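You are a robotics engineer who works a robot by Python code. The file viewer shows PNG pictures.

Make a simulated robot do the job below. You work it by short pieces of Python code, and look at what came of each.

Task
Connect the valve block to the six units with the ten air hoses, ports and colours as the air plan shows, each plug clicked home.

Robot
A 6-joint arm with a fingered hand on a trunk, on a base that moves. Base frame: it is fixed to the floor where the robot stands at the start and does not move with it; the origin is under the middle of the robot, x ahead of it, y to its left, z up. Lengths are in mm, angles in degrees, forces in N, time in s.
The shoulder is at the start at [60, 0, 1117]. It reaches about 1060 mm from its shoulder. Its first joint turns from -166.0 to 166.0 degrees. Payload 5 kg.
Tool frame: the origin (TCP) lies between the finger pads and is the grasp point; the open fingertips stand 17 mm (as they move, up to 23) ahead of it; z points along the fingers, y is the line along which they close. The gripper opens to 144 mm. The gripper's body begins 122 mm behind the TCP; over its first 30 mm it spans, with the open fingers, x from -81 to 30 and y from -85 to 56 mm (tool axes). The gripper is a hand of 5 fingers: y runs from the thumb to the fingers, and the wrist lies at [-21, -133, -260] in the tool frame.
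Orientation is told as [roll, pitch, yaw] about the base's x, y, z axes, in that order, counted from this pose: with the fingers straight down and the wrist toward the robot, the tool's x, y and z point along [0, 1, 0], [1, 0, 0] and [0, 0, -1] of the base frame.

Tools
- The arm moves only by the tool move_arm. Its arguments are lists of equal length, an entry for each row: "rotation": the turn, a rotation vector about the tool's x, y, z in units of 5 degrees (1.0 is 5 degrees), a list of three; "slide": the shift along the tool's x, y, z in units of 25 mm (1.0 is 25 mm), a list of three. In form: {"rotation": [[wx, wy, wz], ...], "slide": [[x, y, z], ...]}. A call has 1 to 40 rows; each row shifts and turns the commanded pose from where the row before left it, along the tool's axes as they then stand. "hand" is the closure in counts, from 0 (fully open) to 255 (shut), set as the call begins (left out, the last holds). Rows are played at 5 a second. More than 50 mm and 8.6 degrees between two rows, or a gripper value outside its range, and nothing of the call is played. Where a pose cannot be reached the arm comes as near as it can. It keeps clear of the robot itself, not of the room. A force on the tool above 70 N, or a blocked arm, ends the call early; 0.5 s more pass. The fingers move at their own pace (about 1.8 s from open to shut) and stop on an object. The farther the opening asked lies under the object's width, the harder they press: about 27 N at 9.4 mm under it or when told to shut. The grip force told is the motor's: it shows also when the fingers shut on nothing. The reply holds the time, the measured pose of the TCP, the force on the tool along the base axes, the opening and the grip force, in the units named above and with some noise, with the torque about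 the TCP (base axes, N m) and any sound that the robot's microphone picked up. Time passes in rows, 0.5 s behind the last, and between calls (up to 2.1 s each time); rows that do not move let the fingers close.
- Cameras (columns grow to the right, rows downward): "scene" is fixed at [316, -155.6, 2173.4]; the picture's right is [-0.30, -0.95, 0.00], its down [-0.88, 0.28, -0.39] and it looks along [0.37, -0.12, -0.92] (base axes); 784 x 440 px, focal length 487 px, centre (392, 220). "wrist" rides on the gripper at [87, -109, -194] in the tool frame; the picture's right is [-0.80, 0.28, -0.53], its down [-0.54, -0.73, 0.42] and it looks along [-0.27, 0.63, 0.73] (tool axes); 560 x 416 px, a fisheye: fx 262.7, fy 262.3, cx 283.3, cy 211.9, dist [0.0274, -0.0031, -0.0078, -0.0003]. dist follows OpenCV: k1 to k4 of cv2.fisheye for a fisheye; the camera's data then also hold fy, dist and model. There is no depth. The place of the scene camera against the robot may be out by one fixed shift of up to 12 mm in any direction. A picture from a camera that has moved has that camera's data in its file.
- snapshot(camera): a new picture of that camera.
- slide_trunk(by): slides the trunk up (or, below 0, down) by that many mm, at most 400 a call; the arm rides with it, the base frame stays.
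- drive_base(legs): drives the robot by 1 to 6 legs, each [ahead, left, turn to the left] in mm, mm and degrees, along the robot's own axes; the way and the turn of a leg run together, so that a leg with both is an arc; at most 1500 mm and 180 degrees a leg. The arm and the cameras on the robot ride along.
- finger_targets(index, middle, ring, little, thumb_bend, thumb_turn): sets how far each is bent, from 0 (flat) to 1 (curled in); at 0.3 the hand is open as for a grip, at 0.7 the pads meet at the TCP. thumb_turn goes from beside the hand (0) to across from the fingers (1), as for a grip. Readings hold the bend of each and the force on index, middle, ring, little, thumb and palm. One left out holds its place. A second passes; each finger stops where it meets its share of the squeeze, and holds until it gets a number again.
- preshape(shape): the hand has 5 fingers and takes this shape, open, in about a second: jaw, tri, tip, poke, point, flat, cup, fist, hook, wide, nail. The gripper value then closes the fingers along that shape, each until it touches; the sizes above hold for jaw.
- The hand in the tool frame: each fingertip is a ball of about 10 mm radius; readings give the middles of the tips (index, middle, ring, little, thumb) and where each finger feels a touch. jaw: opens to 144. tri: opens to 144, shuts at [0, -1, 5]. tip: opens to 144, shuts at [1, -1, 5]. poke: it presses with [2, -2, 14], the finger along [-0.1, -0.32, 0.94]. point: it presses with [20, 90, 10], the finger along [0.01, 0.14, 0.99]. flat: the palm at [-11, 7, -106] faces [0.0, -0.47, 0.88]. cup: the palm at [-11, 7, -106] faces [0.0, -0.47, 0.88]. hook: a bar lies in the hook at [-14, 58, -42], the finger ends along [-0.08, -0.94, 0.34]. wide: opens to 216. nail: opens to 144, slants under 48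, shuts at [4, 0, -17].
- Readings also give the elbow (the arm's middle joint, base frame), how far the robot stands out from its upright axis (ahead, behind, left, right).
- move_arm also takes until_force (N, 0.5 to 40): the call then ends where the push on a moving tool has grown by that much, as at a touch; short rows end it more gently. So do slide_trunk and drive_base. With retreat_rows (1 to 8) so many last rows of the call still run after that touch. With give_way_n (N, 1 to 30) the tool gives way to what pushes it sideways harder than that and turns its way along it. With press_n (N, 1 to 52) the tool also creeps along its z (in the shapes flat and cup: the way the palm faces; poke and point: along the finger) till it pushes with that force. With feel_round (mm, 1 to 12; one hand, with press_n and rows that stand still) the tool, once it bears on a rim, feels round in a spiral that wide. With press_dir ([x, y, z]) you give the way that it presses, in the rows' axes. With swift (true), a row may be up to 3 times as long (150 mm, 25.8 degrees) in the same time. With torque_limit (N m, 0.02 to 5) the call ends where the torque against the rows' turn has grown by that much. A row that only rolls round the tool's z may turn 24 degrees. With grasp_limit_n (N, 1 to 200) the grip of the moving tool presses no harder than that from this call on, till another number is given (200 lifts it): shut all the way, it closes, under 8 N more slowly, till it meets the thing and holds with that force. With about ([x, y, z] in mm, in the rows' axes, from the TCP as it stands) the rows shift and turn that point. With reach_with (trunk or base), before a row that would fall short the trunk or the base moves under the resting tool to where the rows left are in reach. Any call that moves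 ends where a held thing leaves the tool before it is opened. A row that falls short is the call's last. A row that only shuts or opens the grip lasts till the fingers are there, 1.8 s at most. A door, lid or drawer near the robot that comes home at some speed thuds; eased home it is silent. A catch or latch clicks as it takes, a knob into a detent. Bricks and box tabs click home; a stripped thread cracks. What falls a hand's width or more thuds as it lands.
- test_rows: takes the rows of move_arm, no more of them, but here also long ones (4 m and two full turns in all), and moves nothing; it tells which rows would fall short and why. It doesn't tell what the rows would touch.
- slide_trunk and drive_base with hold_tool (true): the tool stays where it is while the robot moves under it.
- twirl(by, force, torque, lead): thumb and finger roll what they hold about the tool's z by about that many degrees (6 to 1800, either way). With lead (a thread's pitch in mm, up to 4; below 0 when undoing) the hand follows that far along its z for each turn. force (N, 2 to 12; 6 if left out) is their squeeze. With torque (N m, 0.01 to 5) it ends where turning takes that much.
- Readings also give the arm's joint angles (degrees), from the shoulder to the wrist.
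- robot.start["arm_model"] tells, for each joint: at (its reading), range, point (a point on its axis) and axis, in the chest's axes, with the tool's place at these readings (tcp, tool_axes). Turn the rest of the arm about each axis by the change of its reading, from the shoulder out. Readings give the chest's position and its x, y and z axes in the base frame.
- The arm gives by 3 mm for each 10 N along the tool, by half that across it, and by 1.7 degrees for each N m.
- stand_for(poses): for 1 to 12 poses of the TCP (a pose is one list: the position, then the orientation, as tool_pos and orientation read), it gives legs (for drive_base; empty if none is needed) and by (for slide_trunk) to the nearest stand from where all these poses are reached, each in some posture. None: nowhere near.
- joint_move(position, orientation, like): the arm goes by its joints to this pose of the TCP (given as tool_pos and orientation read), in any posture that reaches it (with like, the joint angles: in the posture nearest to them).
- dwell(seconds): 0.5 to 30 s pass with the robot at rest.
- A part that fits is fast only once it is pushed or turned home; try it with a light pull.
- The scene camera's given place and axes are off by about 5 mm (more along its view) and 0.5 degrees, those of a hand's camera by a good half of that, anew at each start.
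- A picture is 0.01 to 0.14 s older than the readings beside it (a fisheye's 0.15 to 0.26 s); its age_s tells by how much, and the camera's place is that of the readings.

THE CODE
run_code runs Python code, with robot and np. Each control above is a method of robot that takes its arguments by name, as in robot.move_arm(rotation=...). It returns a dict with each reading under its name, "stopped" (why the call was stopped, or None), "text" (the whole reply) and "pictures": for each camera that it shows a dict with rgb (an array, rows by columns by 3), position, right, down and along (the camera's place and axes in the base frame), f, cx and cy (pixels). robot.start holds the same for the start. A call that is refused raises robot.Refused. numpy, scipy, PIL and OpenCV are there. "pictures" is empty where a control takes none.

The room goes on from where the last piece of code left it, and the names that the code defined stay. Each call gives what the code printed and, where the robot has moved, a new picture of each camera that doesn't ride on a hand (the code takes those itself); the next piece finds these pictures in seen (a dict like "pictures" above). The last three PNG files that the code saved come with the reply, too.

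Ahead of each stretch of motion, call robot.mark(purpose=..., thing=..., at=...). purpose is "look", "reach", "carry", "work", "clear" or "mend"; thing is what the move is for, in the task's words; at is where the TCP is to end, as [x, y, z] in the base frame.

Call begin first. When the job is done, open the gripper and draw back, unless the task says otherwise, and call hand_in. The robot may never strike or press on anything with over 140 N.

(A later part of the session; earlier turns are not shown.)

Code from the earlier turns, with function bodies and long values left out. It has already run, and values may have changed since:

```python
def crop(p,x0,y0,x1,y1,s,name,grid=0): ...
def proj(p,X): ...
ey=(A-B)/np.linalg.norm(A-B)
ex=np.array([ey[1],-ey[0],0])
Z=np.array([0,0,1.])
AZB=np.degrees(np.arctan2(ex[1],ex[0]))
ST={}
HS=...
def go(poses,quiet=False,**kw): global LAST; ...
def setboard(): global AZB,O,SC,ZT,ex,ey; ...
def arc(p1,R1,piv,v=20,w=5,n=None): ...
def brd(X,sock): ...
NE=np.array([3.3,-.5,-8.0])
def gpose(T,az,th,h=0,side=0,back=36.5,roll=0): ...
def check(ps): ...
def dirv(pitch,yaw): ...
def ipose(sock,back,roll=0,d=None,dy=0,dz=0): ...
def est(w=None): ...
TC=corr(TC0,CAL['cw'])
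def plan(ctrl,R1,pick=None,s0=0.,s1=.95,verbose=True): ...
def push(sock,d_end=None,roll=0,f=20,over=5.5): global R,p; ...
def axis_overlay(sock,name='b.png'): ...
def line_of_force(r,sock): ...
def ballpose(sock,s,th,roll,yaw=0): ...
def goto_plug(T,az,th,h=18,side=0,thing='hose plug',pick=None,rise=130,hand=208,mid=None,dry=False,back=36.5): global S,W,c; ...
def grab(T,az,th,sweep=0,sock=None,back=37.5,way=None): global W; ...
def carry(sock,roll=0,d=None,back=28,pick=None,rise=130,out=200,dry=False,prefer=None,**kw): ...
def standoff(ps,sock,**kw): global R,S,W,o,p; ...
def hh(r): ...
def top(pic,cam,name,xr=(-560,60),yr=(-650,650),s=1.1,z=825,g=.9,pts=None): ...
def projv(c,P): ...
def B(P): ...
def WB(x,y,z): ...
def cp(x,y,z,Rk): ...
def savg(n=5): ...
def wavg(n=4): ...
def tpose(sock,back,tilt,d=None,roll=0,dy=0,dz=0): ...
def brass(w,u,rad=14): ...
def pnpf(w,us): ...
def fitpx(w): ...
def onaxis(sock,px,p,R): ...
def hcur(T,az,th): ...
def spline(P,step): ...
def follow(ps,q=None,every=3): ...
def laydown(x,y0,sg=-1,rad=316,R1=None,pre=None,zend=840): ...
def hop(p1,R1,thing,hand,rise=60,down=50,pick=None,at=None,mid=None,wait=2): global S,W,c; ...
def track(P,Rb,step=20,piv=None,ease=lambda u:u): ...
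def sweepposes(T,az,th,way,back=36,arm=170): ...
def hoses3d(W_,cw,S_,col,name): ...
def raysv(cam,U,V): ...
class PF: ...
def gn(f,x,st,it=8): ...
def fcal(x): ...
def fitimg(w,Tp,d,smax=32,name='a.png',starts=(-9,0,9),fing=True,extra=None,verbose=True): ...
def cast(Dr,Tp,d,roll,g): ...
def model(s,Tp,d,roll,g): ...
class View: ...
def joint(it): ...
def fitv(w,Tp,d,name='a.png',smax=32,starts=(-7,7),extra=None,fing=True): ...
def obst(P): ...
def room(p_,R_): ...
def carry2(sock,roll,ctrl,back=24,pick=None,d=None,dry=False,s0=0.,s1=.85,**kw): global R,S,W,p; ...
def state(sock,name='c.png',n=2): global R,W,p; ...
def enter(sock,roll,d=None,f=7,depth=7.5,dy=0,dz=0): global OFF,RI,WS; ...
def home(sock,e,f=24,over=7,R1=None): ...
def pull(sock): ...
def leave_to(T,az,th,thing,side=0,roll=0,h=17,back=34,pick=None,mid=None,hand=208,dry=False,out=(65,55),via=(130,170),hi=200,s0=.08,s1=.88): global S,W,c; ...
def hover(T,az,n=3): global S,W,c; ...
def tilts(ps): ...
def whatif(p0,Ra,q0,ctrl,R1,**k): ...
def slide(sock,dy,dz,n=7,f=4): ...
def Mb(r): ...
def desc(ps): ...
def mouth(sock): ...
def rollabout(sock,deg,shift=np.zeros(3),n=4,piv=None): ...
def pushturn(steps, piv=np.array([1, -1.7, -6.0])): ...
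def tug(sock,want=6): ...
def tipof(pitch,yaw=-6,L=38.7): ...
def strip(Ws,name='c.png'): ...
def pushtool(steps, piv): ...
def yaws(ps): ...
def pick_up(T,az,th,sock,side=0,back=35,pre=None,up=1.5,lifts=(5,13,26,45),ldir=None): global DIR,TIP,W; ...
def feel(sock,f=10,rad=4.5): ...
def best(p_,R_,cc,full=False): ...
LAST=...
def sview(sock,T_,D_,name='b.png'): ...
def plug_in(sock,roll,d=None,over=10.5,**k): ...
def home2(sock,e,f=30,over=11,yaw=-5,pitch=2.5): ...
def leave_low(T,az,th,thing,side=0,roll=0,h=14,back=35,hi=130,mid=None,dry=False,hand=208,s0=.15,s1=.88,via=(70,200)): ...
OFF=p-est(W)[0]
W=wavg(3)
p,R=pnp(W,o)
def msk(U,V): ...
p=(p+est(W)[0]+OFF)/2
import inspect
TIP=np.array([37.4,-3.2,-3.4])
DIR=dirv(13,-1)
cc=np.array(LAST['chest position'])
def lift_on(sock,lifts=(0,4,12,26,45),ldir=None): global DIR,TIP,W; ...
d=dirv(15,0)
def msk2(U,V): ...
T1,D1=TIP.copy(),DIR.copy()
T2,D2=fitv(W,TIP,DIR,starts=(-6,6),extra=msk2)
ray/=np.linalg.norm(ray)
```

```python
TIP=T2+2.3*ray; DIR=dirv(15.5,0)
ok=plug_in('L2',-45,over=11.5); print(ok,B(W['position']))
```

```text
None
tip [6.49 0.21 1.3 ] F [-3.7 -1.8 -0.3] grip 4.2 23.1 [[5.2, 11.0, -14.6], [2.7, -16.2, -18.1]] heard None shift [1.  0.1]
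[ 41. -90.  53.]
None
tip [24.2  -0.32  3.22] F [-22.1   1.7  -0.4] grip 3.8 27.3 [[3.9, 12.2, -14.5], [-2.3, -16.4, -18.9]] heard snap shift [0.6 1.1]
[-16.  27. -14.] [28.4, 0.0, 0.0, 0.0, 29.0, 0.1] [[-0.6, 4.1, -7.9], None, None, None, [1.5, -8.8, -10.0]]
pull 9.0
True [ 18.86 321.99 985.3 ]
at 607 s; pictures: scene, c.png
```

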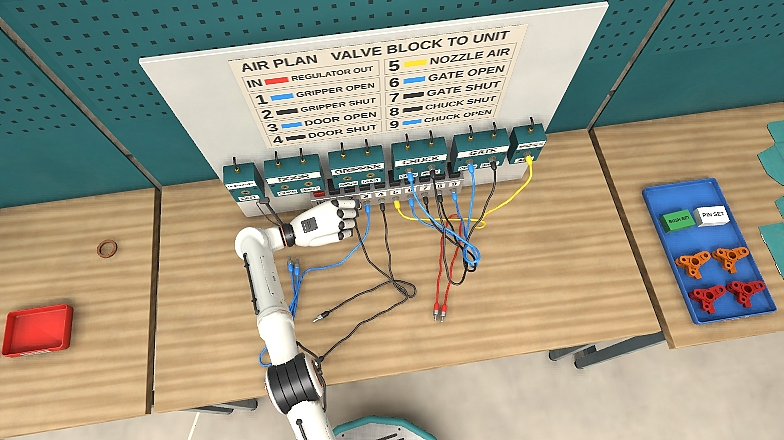

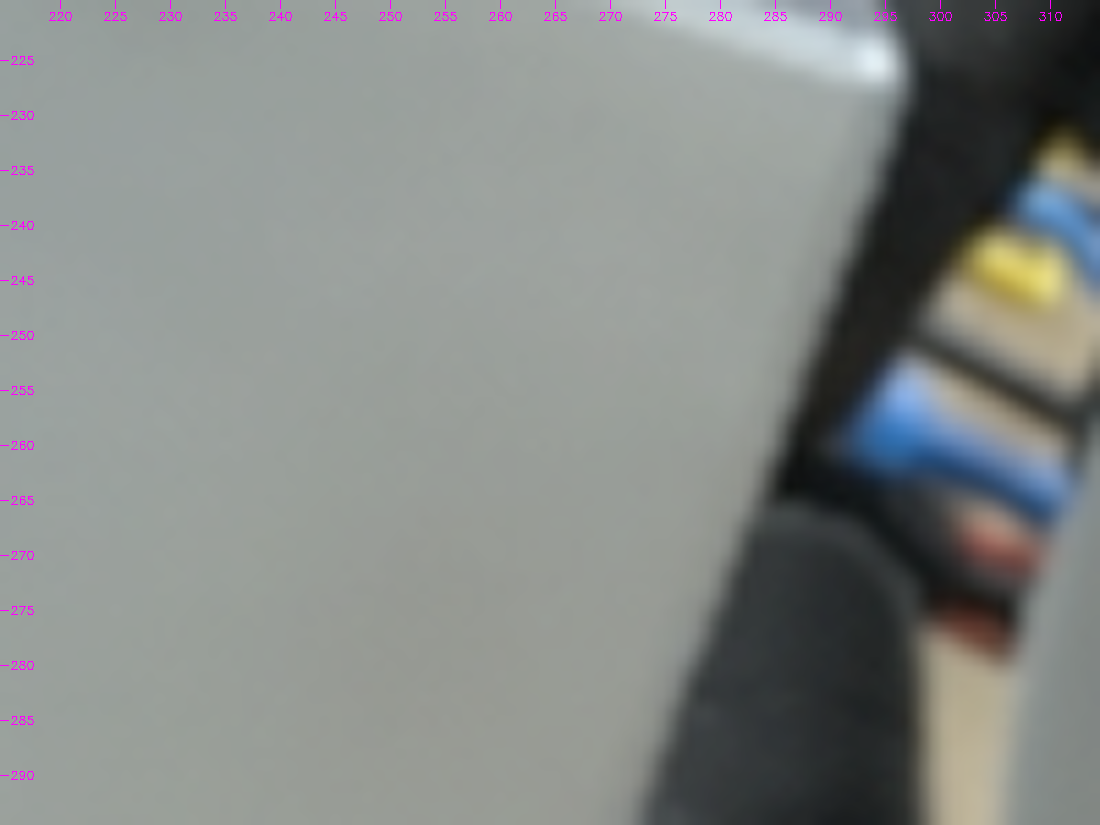

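```python
S=savg(8); top(S,SC,'a.png',(-520,30),(-250,560),1.6); top(S,SC,'b.png',(-220,-70),(220,370),7,z=828)
```

```text
at 607 s; pictures: a.png, b.png
```

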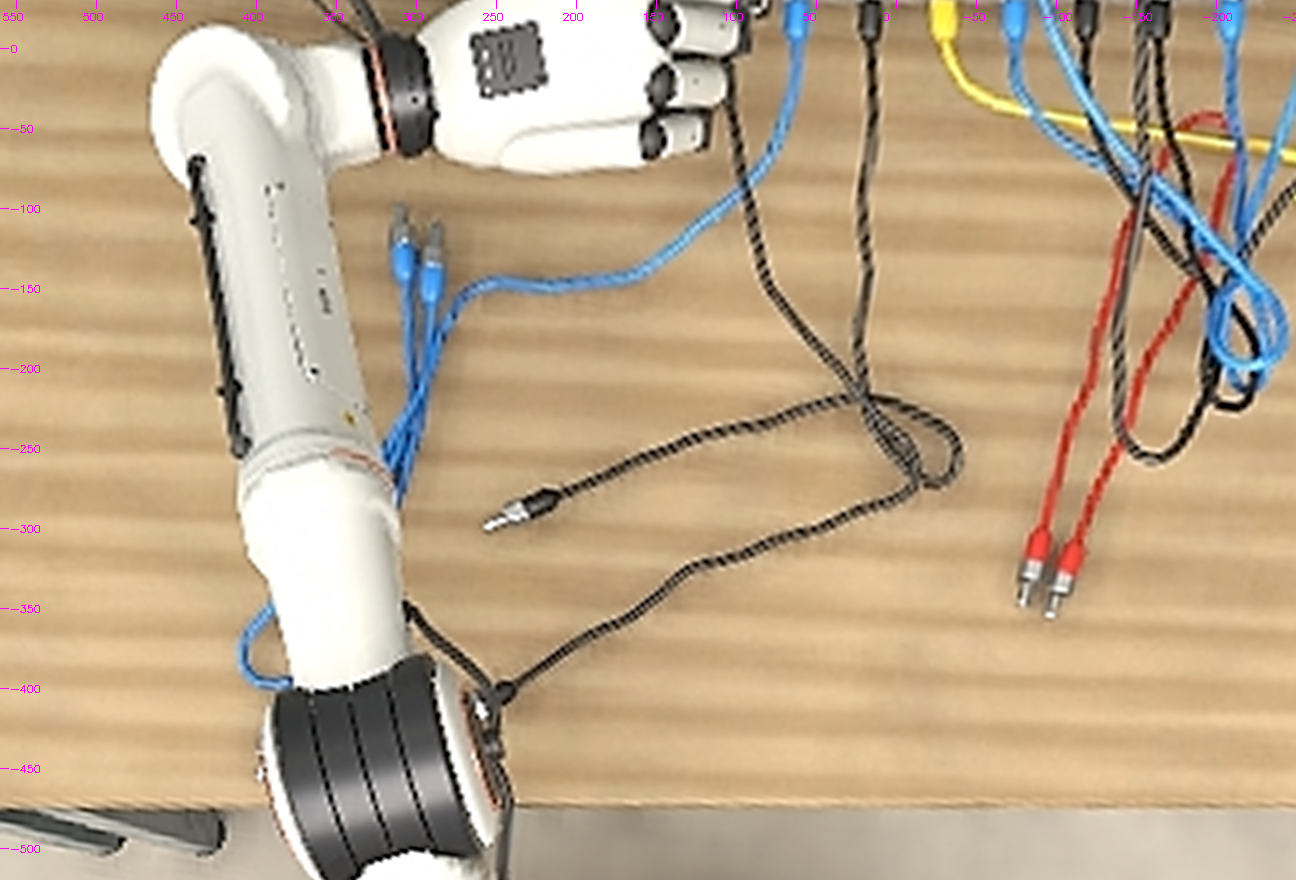

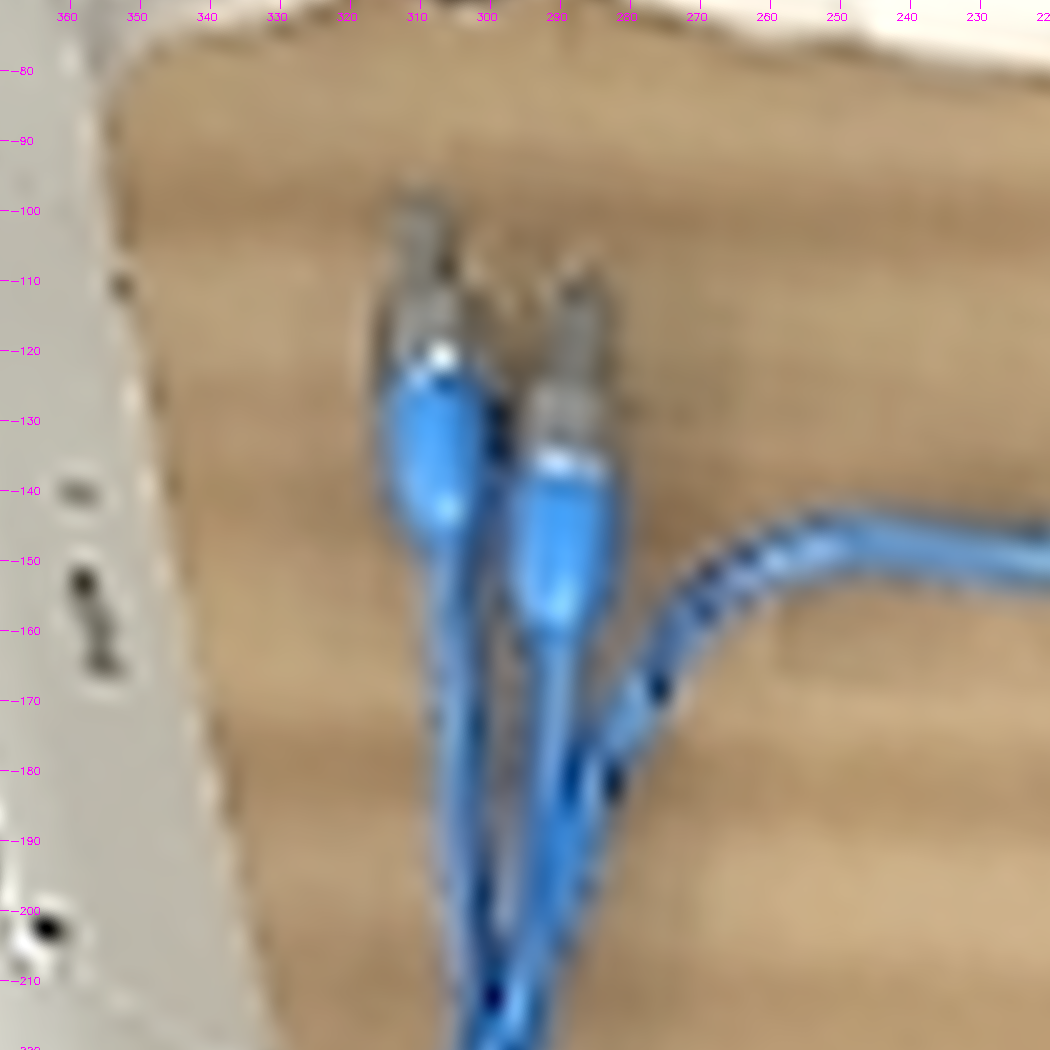

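```python
e_=est(); ST['p'],ST['R']=e_[0]+OFF-ex*2,e_[1]
T=WB(-97.5,310.5,828); az=AZB+5
def leave_near(T,az,th,thing,side=0,roll=0,h=16,back=35,ctrl=None,dry=False,hand=208,s0=.2,s1=.88):
    p1,R1=gpose(T,az,th,h=h,side=side,back=back,roll=roll); p0=ST['p']; up=-ST['R'][:,2]; up=up-ex*(up@ex); up/=np.linalg.norm(up)
    pl=plan(ctrl(p0,up,p1)+[p1],R1,s0=s0,s1=s1,pick=lambda q:q[4]>0)
    for o_ in pl:
        print('  ',[B(a).round().astype(int).tolist() for a,b in o_[1]]); print('   cam',[B(a+b@HS[0,:3]).round().astype(int).tolist() for a,b in o_[1][::2]],[int(room(*x).min()) for x in o_[1]])
        if dry: continue
        if check(o_[1]):
            robot.mark(purpose='reach',thing=thing,at=gpose(T,az,th,back=back)[0].round().tolist())
            r=go([(ST['p'],ST['R'])]*2+o_[1]+[o_[1][-1]],hand=hand,grasp_limit_n=200); hover(T,az); return True
    if not dry: print('NOT MOVED')
ct=lambda p0,up,p1:[p0+up*12-ex*70,p0+up*60-ex*125,p1+Z*125-ey*60,p1+Z*60]
leave_near(T,az,28,'blue hose plug',side=-10.5,roll=-5,h=16,back=21,ctrl=ct,dry=True)
print(HS)
```

```text
end [-19.  35.  90. -79.  74. 132.] rows 11 clear (9, 0, 10) margin 40 turn 44 of 42 max tilt 49
   [[-30, 99, 912], [-54, 105, 917], [-87, 126, 927], [-108, 158, 935], [-117, 190, 936], [-121, 220, 932], [-121, 250, 922], [-120, 280, 904], [-119, 307, 874], [-118, 317, 847], [-118, 318, 833]]
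   cam [[1, 322, 987], [-59, 348, 1005], [-117, 393, 1058], [-141, 418, 1088], [-144, 432, 1073], [-143, 442, 1033]] [19, 22, 44, 77, 100, 114, 109, 96, 64, 37, 23]
[[  86.5 -107.5 -192.5   17. ]
 [ -21.  -133.  -260.    55. ]
 [ -21.   -91.  -204.    52. ]
 [ -21.   -50.  -160.    50. ]
 [   0.   -10.  -120.    35. ]
 [ -50.   -10.  -120.    35. ]
 [  10.    35.   -85.    22. ]
 [ -62.    30.   -90.    22. ]
 [ -55.    25.   -55.    13. ]
 [ -15.    25.   -40.    13. ]
 [  10.   -50.   -90.    25. ]
 [   8.    45.   -40.    13. ]
 [   0.   -35.   -40.    14. ]]
at 607 s; pictures: none, as the robot has not moved
```

```python
leave_near(T,az,28,'blue hose plug',side=-10.5,roll=-5,h=16,back=21,ctrl=ct)
print(LAST['fingertips'])
```

```text
end [-19.  35.  90. -79.  74. 132.] rows 11 clear (9, 0, 10) margin 40 turn 44 of 42 max tilt 49
   [[-30, 99, 912], [-54, 105, 917], [-87, 126, 927], [-108, 158, 935], [-117, 190, 936], [-121, 220, 932], [-121, 250, 922], [-120, 280, 904], [-119, 307, 874], [-118, 317, 847], [-118, 318, 833]]
   cam [[1, 322, 987], [-59, 348, 1005], [-117, 393, 1058], [-141, 418, 1088], [-144, 432, 1073], [-143, 442, 1033]] [19, 22, 44, 77, 100, 114, 109, 96, 64, 37, 23]
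  test: every row is in reach
t 612.1 stop None p [839.9, 10.1, 832.5] F [0.2, 0.1, 0.8] w 26.8 0.0 q [-19, 35, 90, -79, 74, 132] tr 977.6 {"joints allow a turn about the tool's z of": [110.0, -90.0]}
   meas-cmd [-2.3  -1.93 -0.41] [-0.03 -0.4  -0.07]
[[2.5, 24.2, -14.9], [-12.9, -5.7, -67.6], [-35.1, -10.5, -79.3], [-51.5, -11.7, -88.0], [3.3, -23.3, -18.0]]
at 612 s; pictures: scene, a.png, b.png, c.png
```

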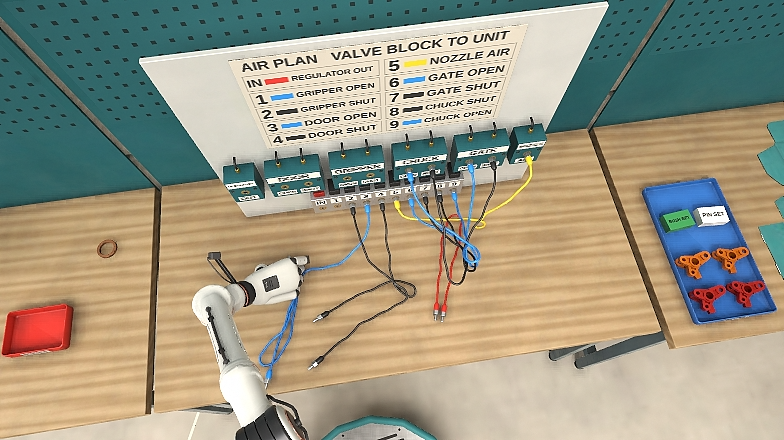

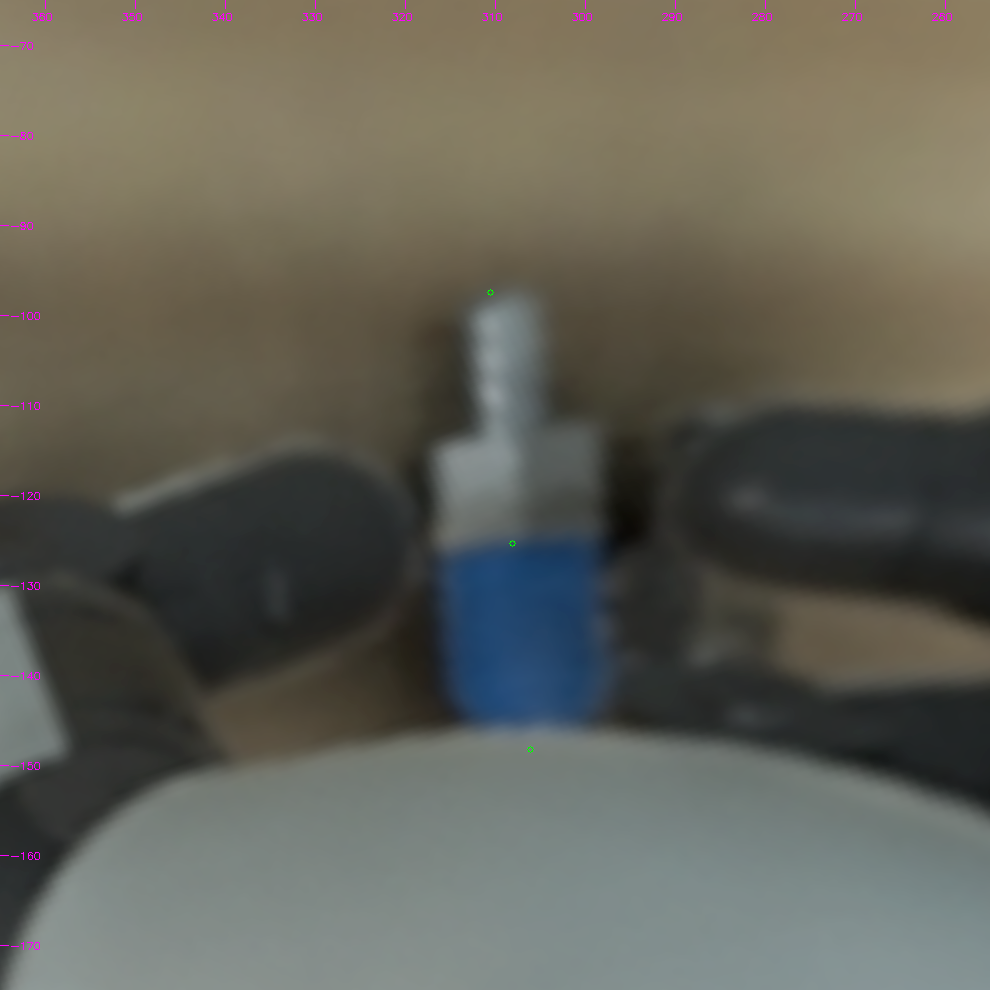

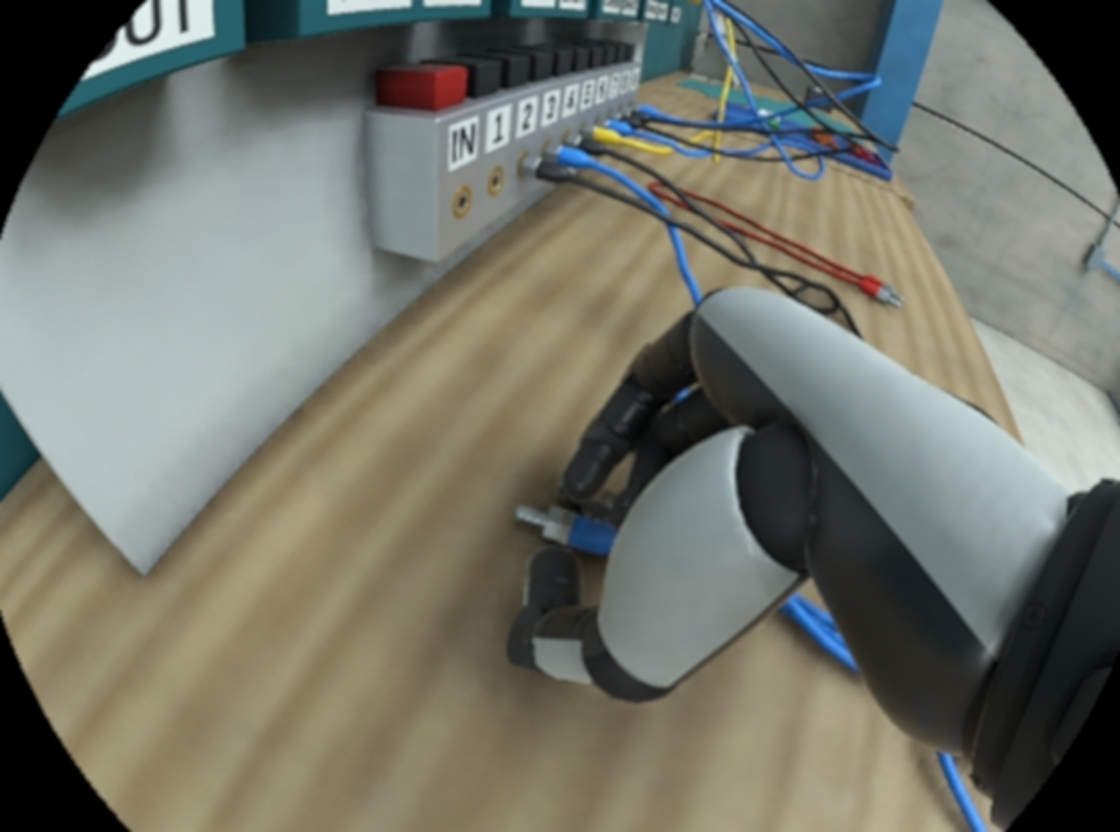

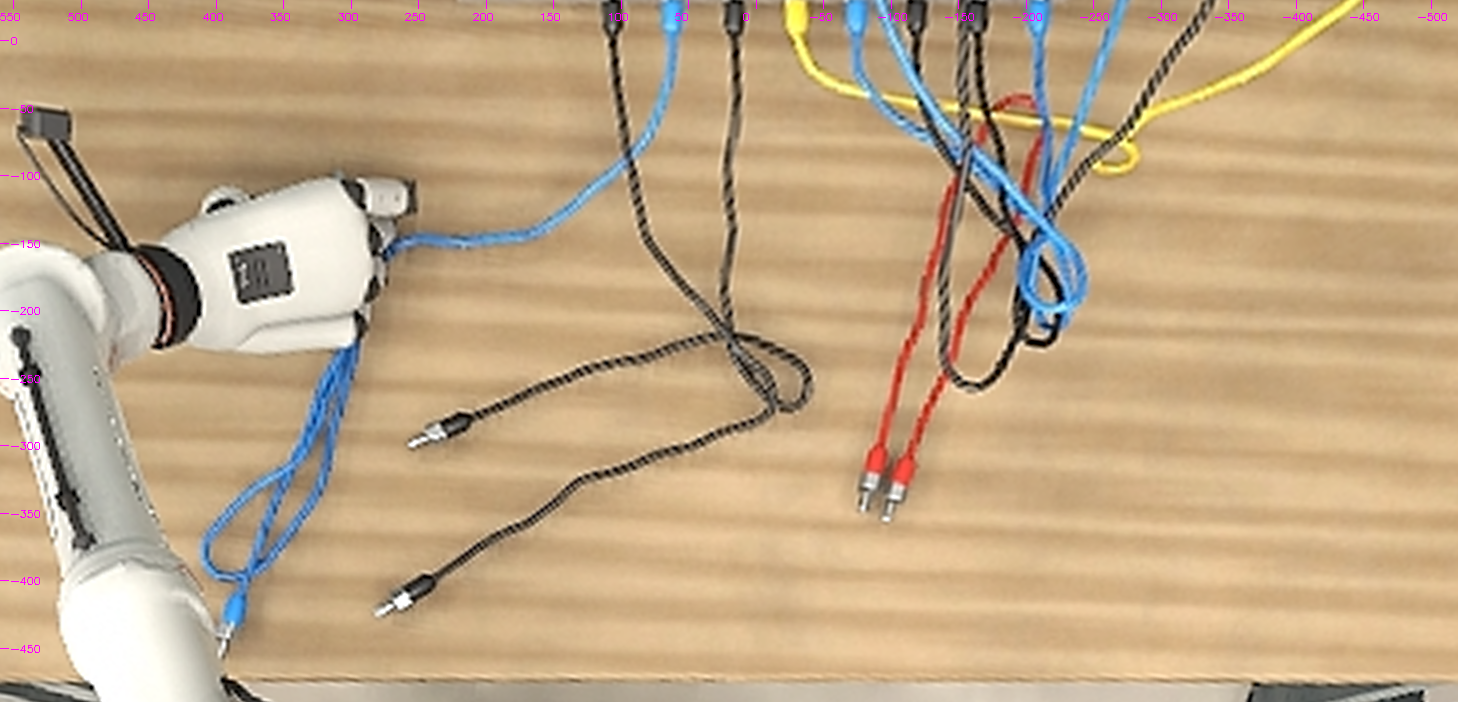

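```python
T=WB(-97.7,309.2,828); az=AZB+3.5
way=[(11,-11.5,-5),(7.5,-12,-5),(6.3,-16,-5),(4.7,-22,-4),(3.5,-30,-3),(3,-39,-1),(3,-47,0)]
ps=sweepposes(T,az,28,way,back=20,arm=200)
ft=np.array(LAST['fingertips'])
for pp,RR in [(ST['p'],ST['R'])]+ps: print(B(pp+RR@ft[0]).round(1),B(pp+RR@ft[4]).round(1))
```

```text
[-123.3  292.7  849.1] [-128.  340.  848.]
[-120.3  295.1  844.3] [-125.   342.5  843.3]
[-120.3  295.6  840.8] [-125.1  342.9  839.8]
[-120.1  299.6  839.6] [-125.9  346.8  838.6]
[-120.   305.4  837.6] [-127.2  352.4  837.4]
[-119.9  313.2  836. ] [-129.   359.9  836.6]
[-120.   321.9  834.7] [-131.1  368.2  836.9]
[-120.4  329.9  834.2] [-133.2  375.6  837.3]
at 612 s; pictures: none, as the robot has not moved
```

```python
r=go(ps,until_force=3.5); 
hover(T+ey*38,az+10,n=2); print(LAST.get('touch'))
```

```text
t 614.5 stop None p [845.6, 49.2, 819.5] F [0.8, -1.1, 0.2] w 27.6 0.0 q [-19, 33, 94, -74, 61, 133] tr 977.6 {"joints allow a turn about the tool's z of": [120.0, -70.0]}
   meas-cmd [ 1.43  0.53 -0.41] [-0.09 -0.11 -0.21]
None
at 615 s; pictures: scene, a.png, b.png, c.png
```

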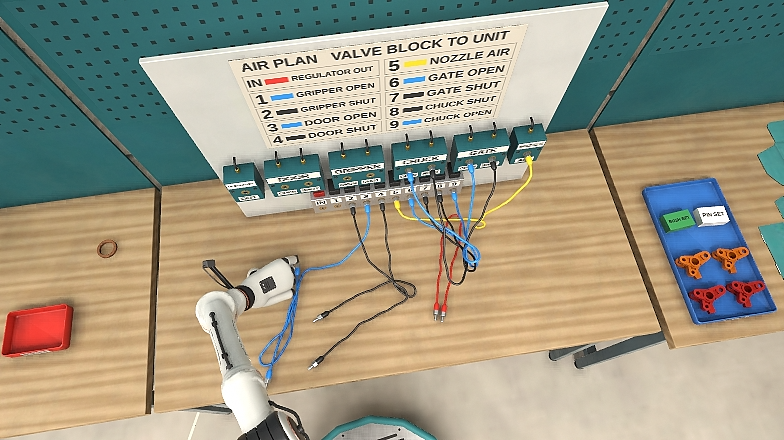

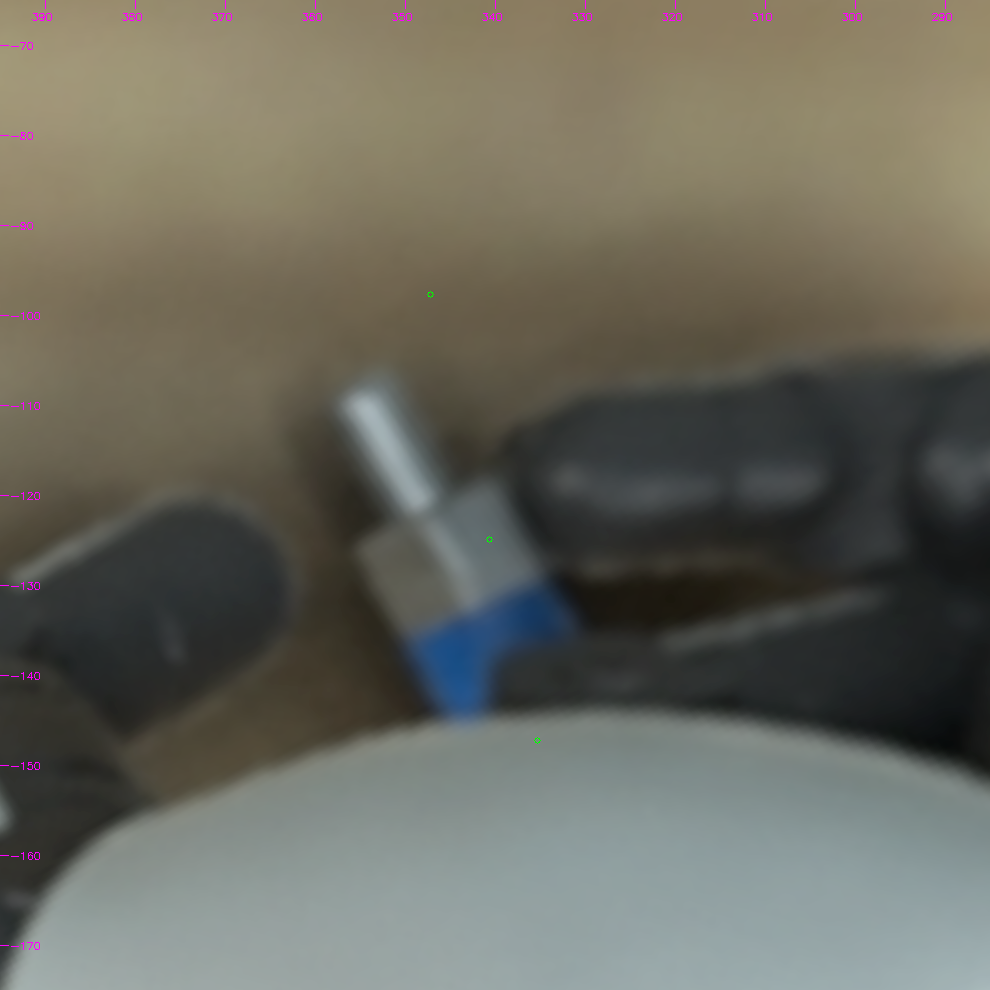

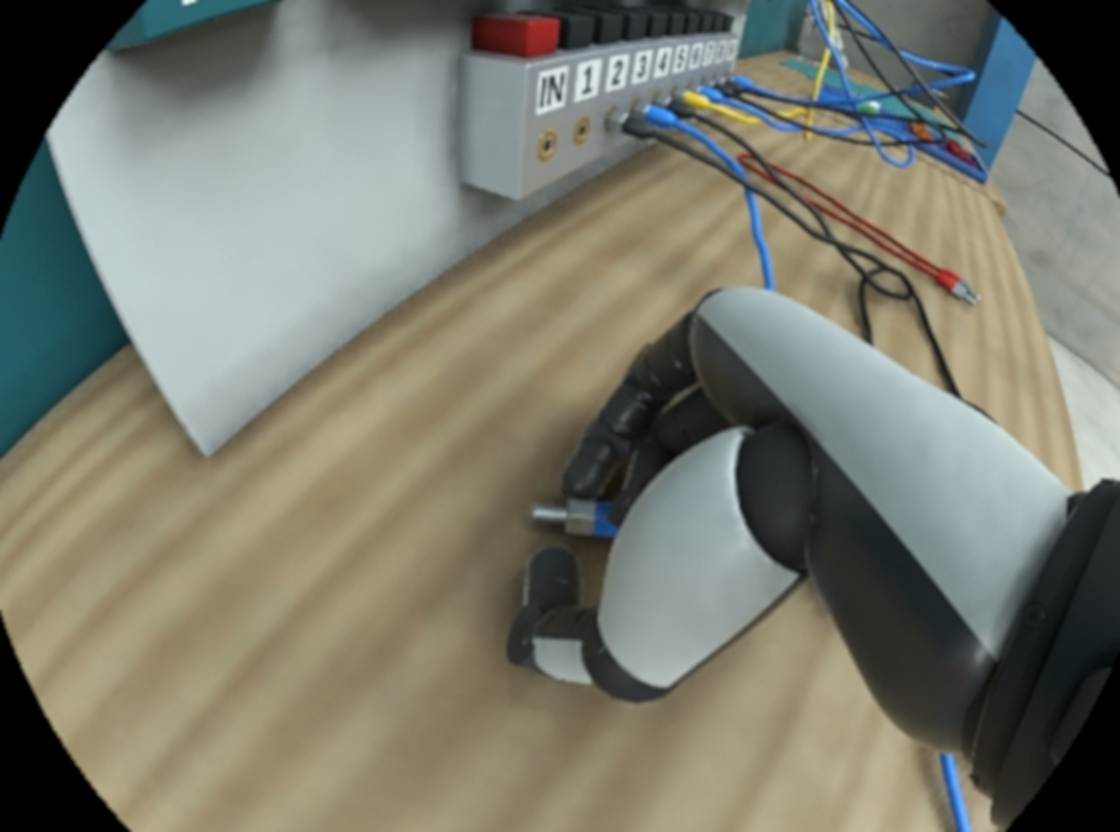

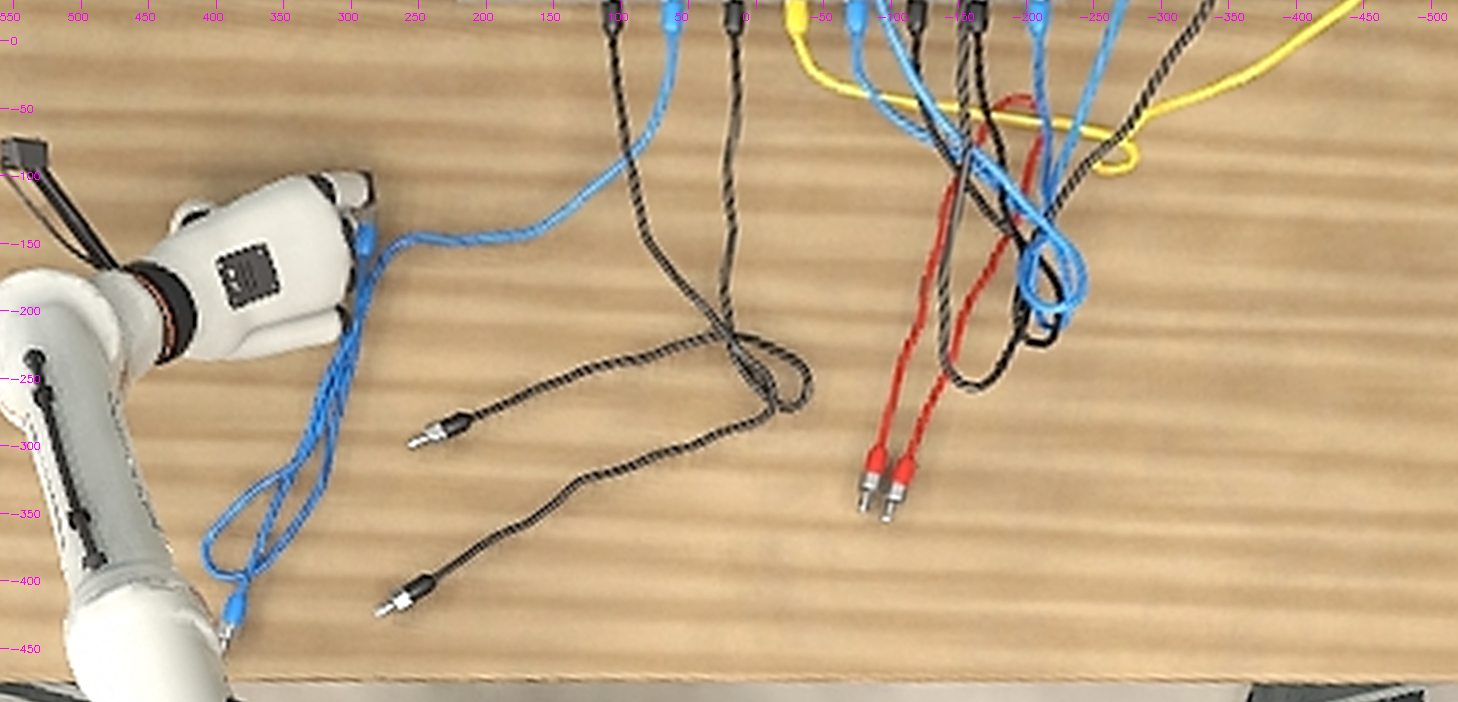

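```python
T=WB(-107.6,354.7,828); az=AZB+26
pa,Ra=gpose(T,az,28,4,-4,35)
pre=arc(pa,Ra,NE,v=7,w=4)
ok=pick_up(T,az,28,'L1',side=-4,back=35,pre=pre); print(ok)
```

```text
touch h 0.7 [0.6, 0.6, 1.4] None True
shut 7.7 8.9 [[4.8, 13.1, -14.3], [3.2, -17.9, -16.8]] [[2.4, 4.9, -11.7], None, None, None, [3.7, -10.7, -8.4]]
DOUBTFUL GRIP
False
at 618 s; pictures: scene, b.png
```

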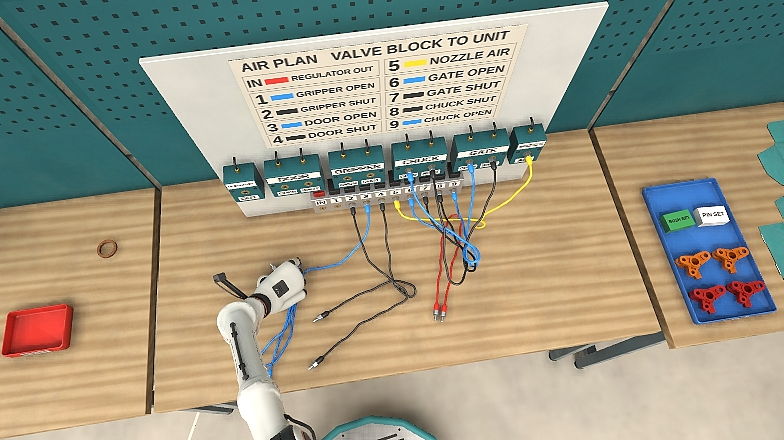

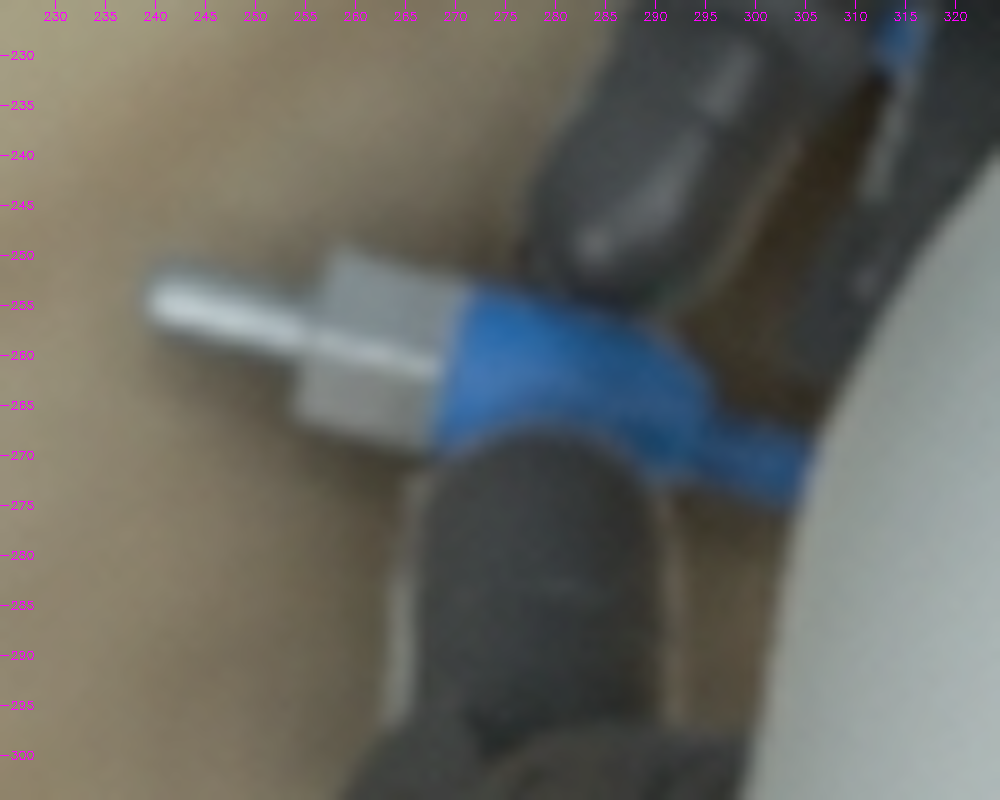

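```python
lift_on('L1')
```

```text
t 619.4 stop None p [824.6, 40.5, 863.0] F [0.1, -0.3, -0.4] w 5.6 12.4 q [-16, 22, 104, -72, 50, 126] tr 977.6 {'touch': [[4.3, 6.1, -9.1], None, None, None, [6.1, -10.1, -8.6]], "joints allow a turn about the tool's z of": [150.0, -50.0]}
   meas-cmd [-0.13  1.51 -1.08] [0.01 0.2  0.17]
[[5.0, 12.2, -14.7], [3.2, -17.0, -17.4]] [11.1, 0.1, 0.0, 0.0, 10.1, 0.1] [[4.3, 6.1, -9.1], None, None, None, [6.1, -10.1, -8.6]]
  rms 3.75 tip [38.5 -2.9  3.1] pitch 18.7 yaw -1.3 pinch at 38.8
  rms 3.75 tip [38.4 -2.8  3.4] pitch 19.1 yaw -1.1 pinch at 38.8
  rms 3.77 tip [38.6 -2.9  3. ] pitch 17.9 yaw -1.6 pinch at 38.7
[38.49 -2.87  3.2 ] [ 0.95 -0.02  0.32]
at 619 s; pictures: scene, c.png, a.png
```

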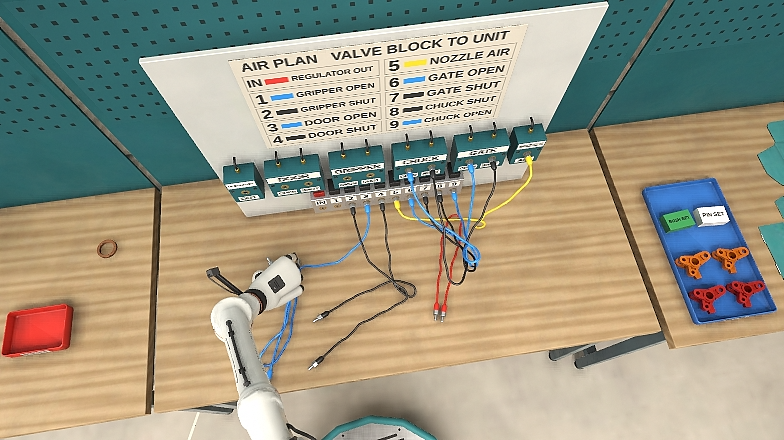

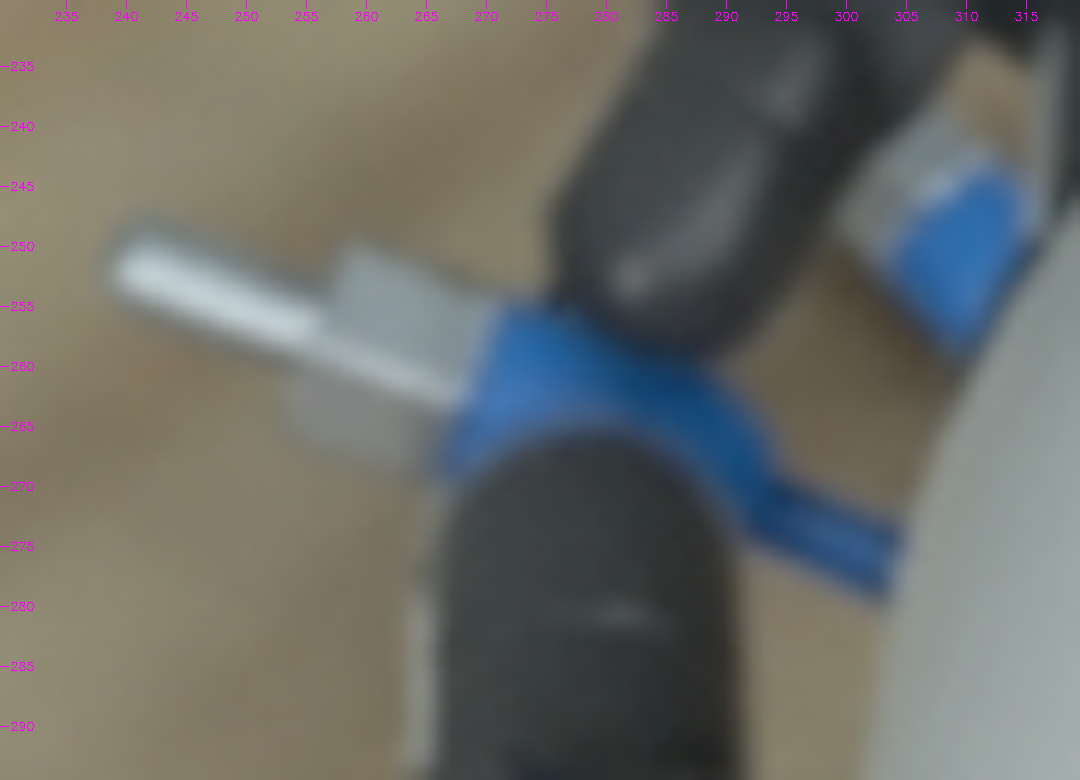

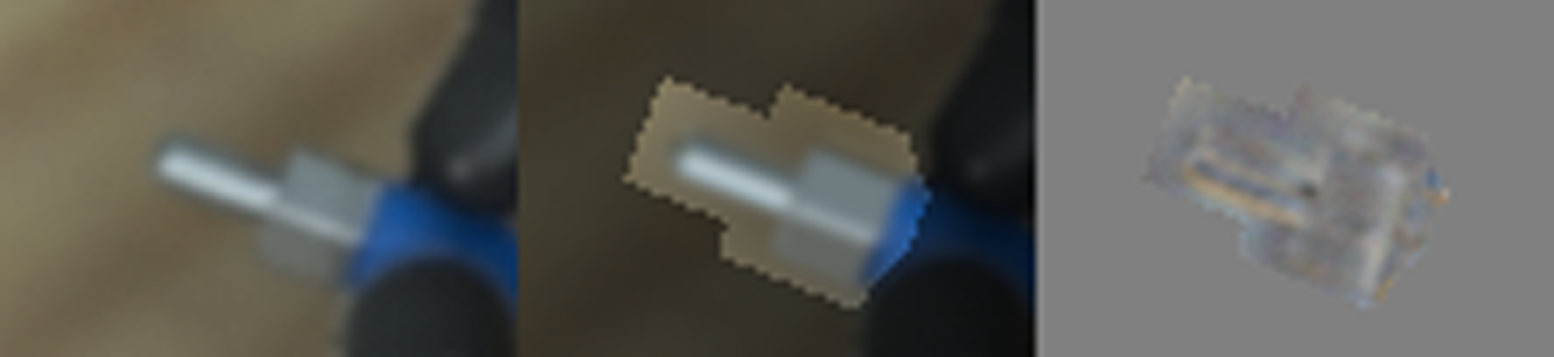

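```python
d=dirv(15.5,0)
carry2('L1',-45,lambda p0,p1:[p0+Z*45-ey*20,p1-ex*85+Z*15+ey*25,p1-ex*45],pick=lambda q:q[4]>0,d=d,hand=255)
print(brd(p+R@TIP,'L1'), p-est(W)[0])
```

```text
end [ -11.   54.   65. -118.  113.   93.] rows 11 clear (34, 198, 0) margin 43 turn 56 of 56 max tilt 47
  home [ -10.   64.   47. -119.  113.   85.] True [[-140, 336, 874], [-140, 289, 897], [-135, 236, 910], [-123, 189, 915], [-95, 149, 914], [-62, 140, 911]]
  test: every row is in reach
t 622.3 stop None p [871.7, -174.5, 910.9] F [0.4, 0.6, -0.1] w 4.5 12.1 q [-11, 54, 64, -118, 113, 93] tr 977.6 {'touch': [[4.5, 4.9, -8.9], None, None, None, [4.3, -9.5, -9.6]], "joints allow a turn about the tool's z of": [30.0, -100.0]}
   meas-cmd [ 0.23 -2.56 -0.55] [-0.15  0.38 -0.06]
[[5.0, 12.2, -14.7], [3.2, -17.0, -17.4]] [17.1, 0.1, 0.0, 0.1, 16.8, 0.0]
pnp 5 [ 0.23  1.49  0.28  0.12  0.01 -0.02] rms 0.17
[-22.7   -0.58  -0.62] [0.23 1.49 0.28]
at 622 s; pictures: scene, b.png, c.png
```

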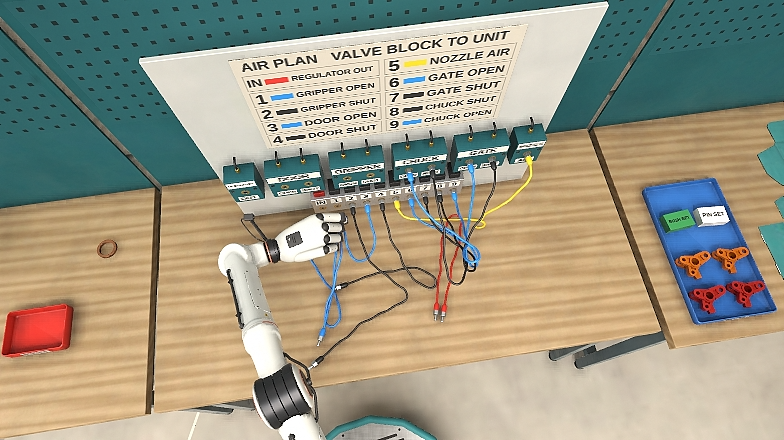

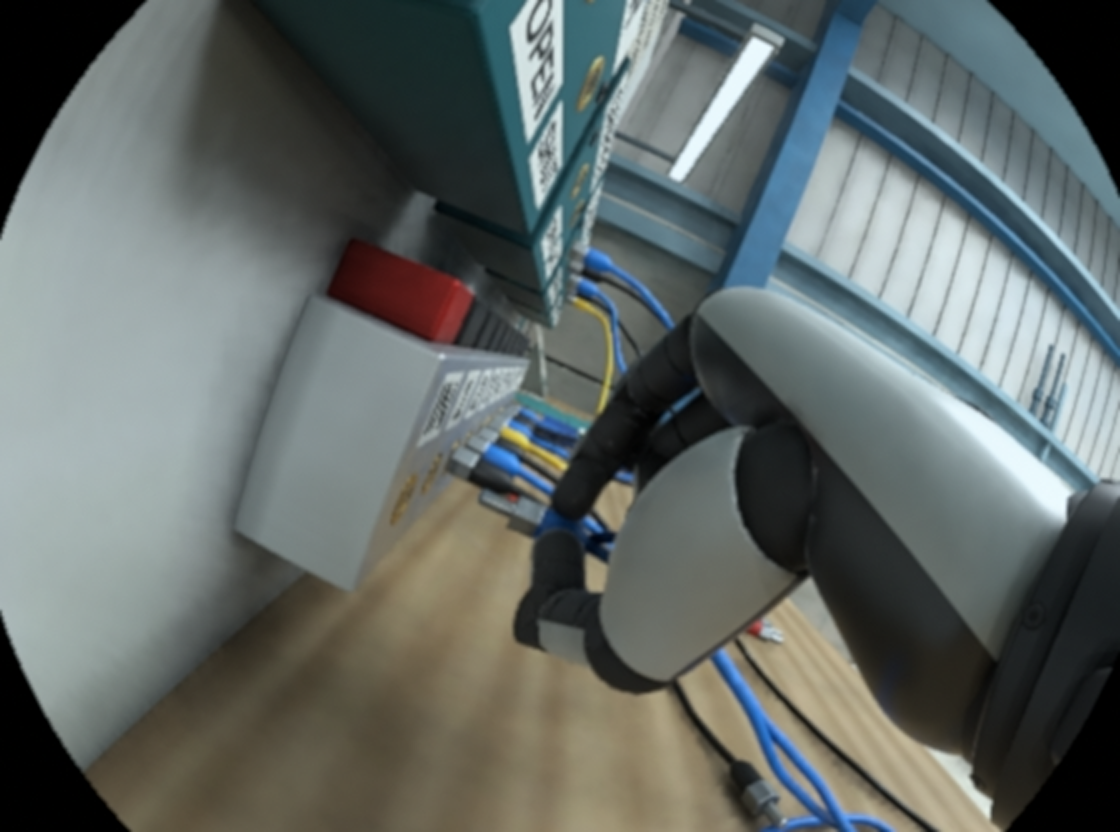

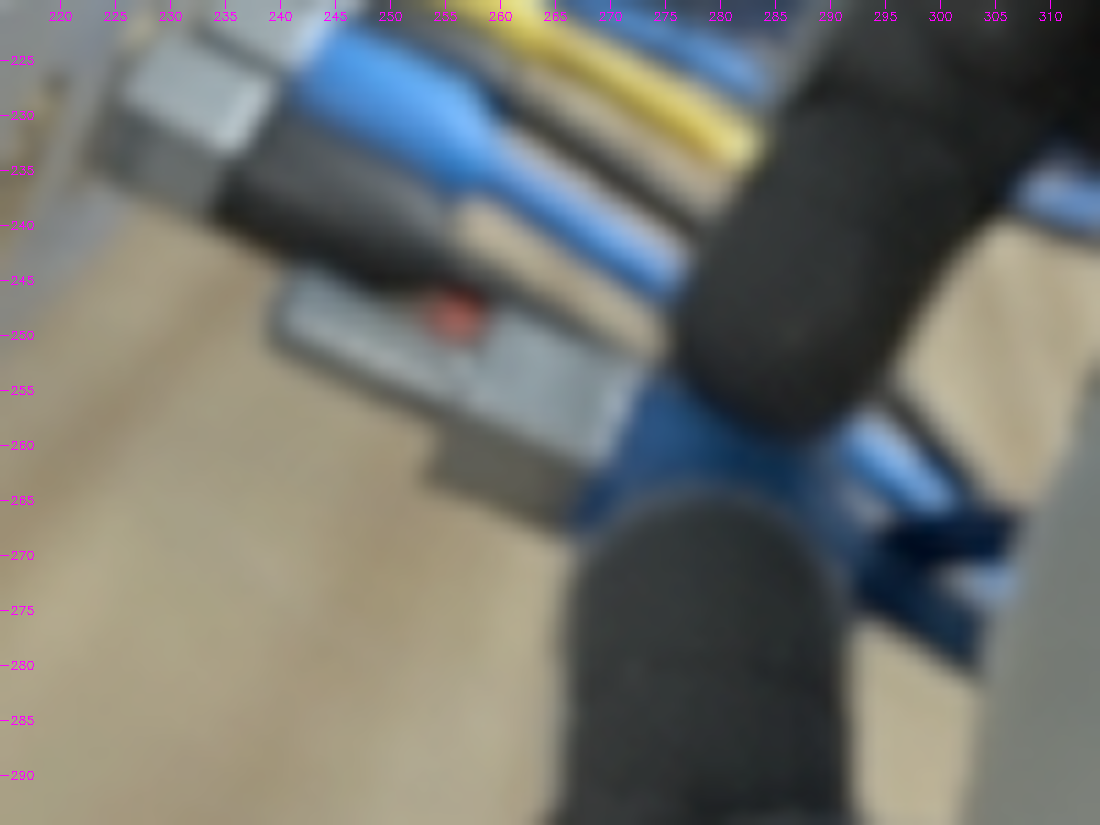

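```python
S=savg(8); top(S,SC,'b.png',(-480,30),(-200,420),2.0)
def msk3(U,V): return ~((V<244.3+(U-241)*.36)&(U>=241)&(U<251))&~((U>=251)&(U<260.5)&(V<250.5+(U-251)*.25))&~((U>=260.5)&(V<248.5+(U-260.5)*.45))&~(V<243.5)
T1,D1=TIP.copy(),DIR.copy()
T2,D2=fitv(W,TIP,DIR,starts=(-6,6),extra=msk3); print(T2,D2)
for t in (T1,T2): print(brd(p+R@t,'L1'),proj(TC,t))
crop(W,200,190,420,416,5,'c.png') if False else None
```

```text
rms 4.81 tip [38.5 -2.7  2.7] pitch 19.3 yaw 0.8 pinch at 38.7
  rms 4.81 tip [38.5 -2.8  2.5] pitch 19.5 yaw 0.8 pinch at 38.6
  rms 4.82 tip [38.5 -2.7  2.7] pitch 19.5 yaw 0.8 pinch at 38.7
[38.51 -2.74  2.65] [0.94 0.01 0.33]
[-22.7   -0.58  -0.62] [238.74 248.83]
[-22.82  -0.29  -0.15] [239.02 248.5 ]
at 622 s; pictures: b.png, a.png
```

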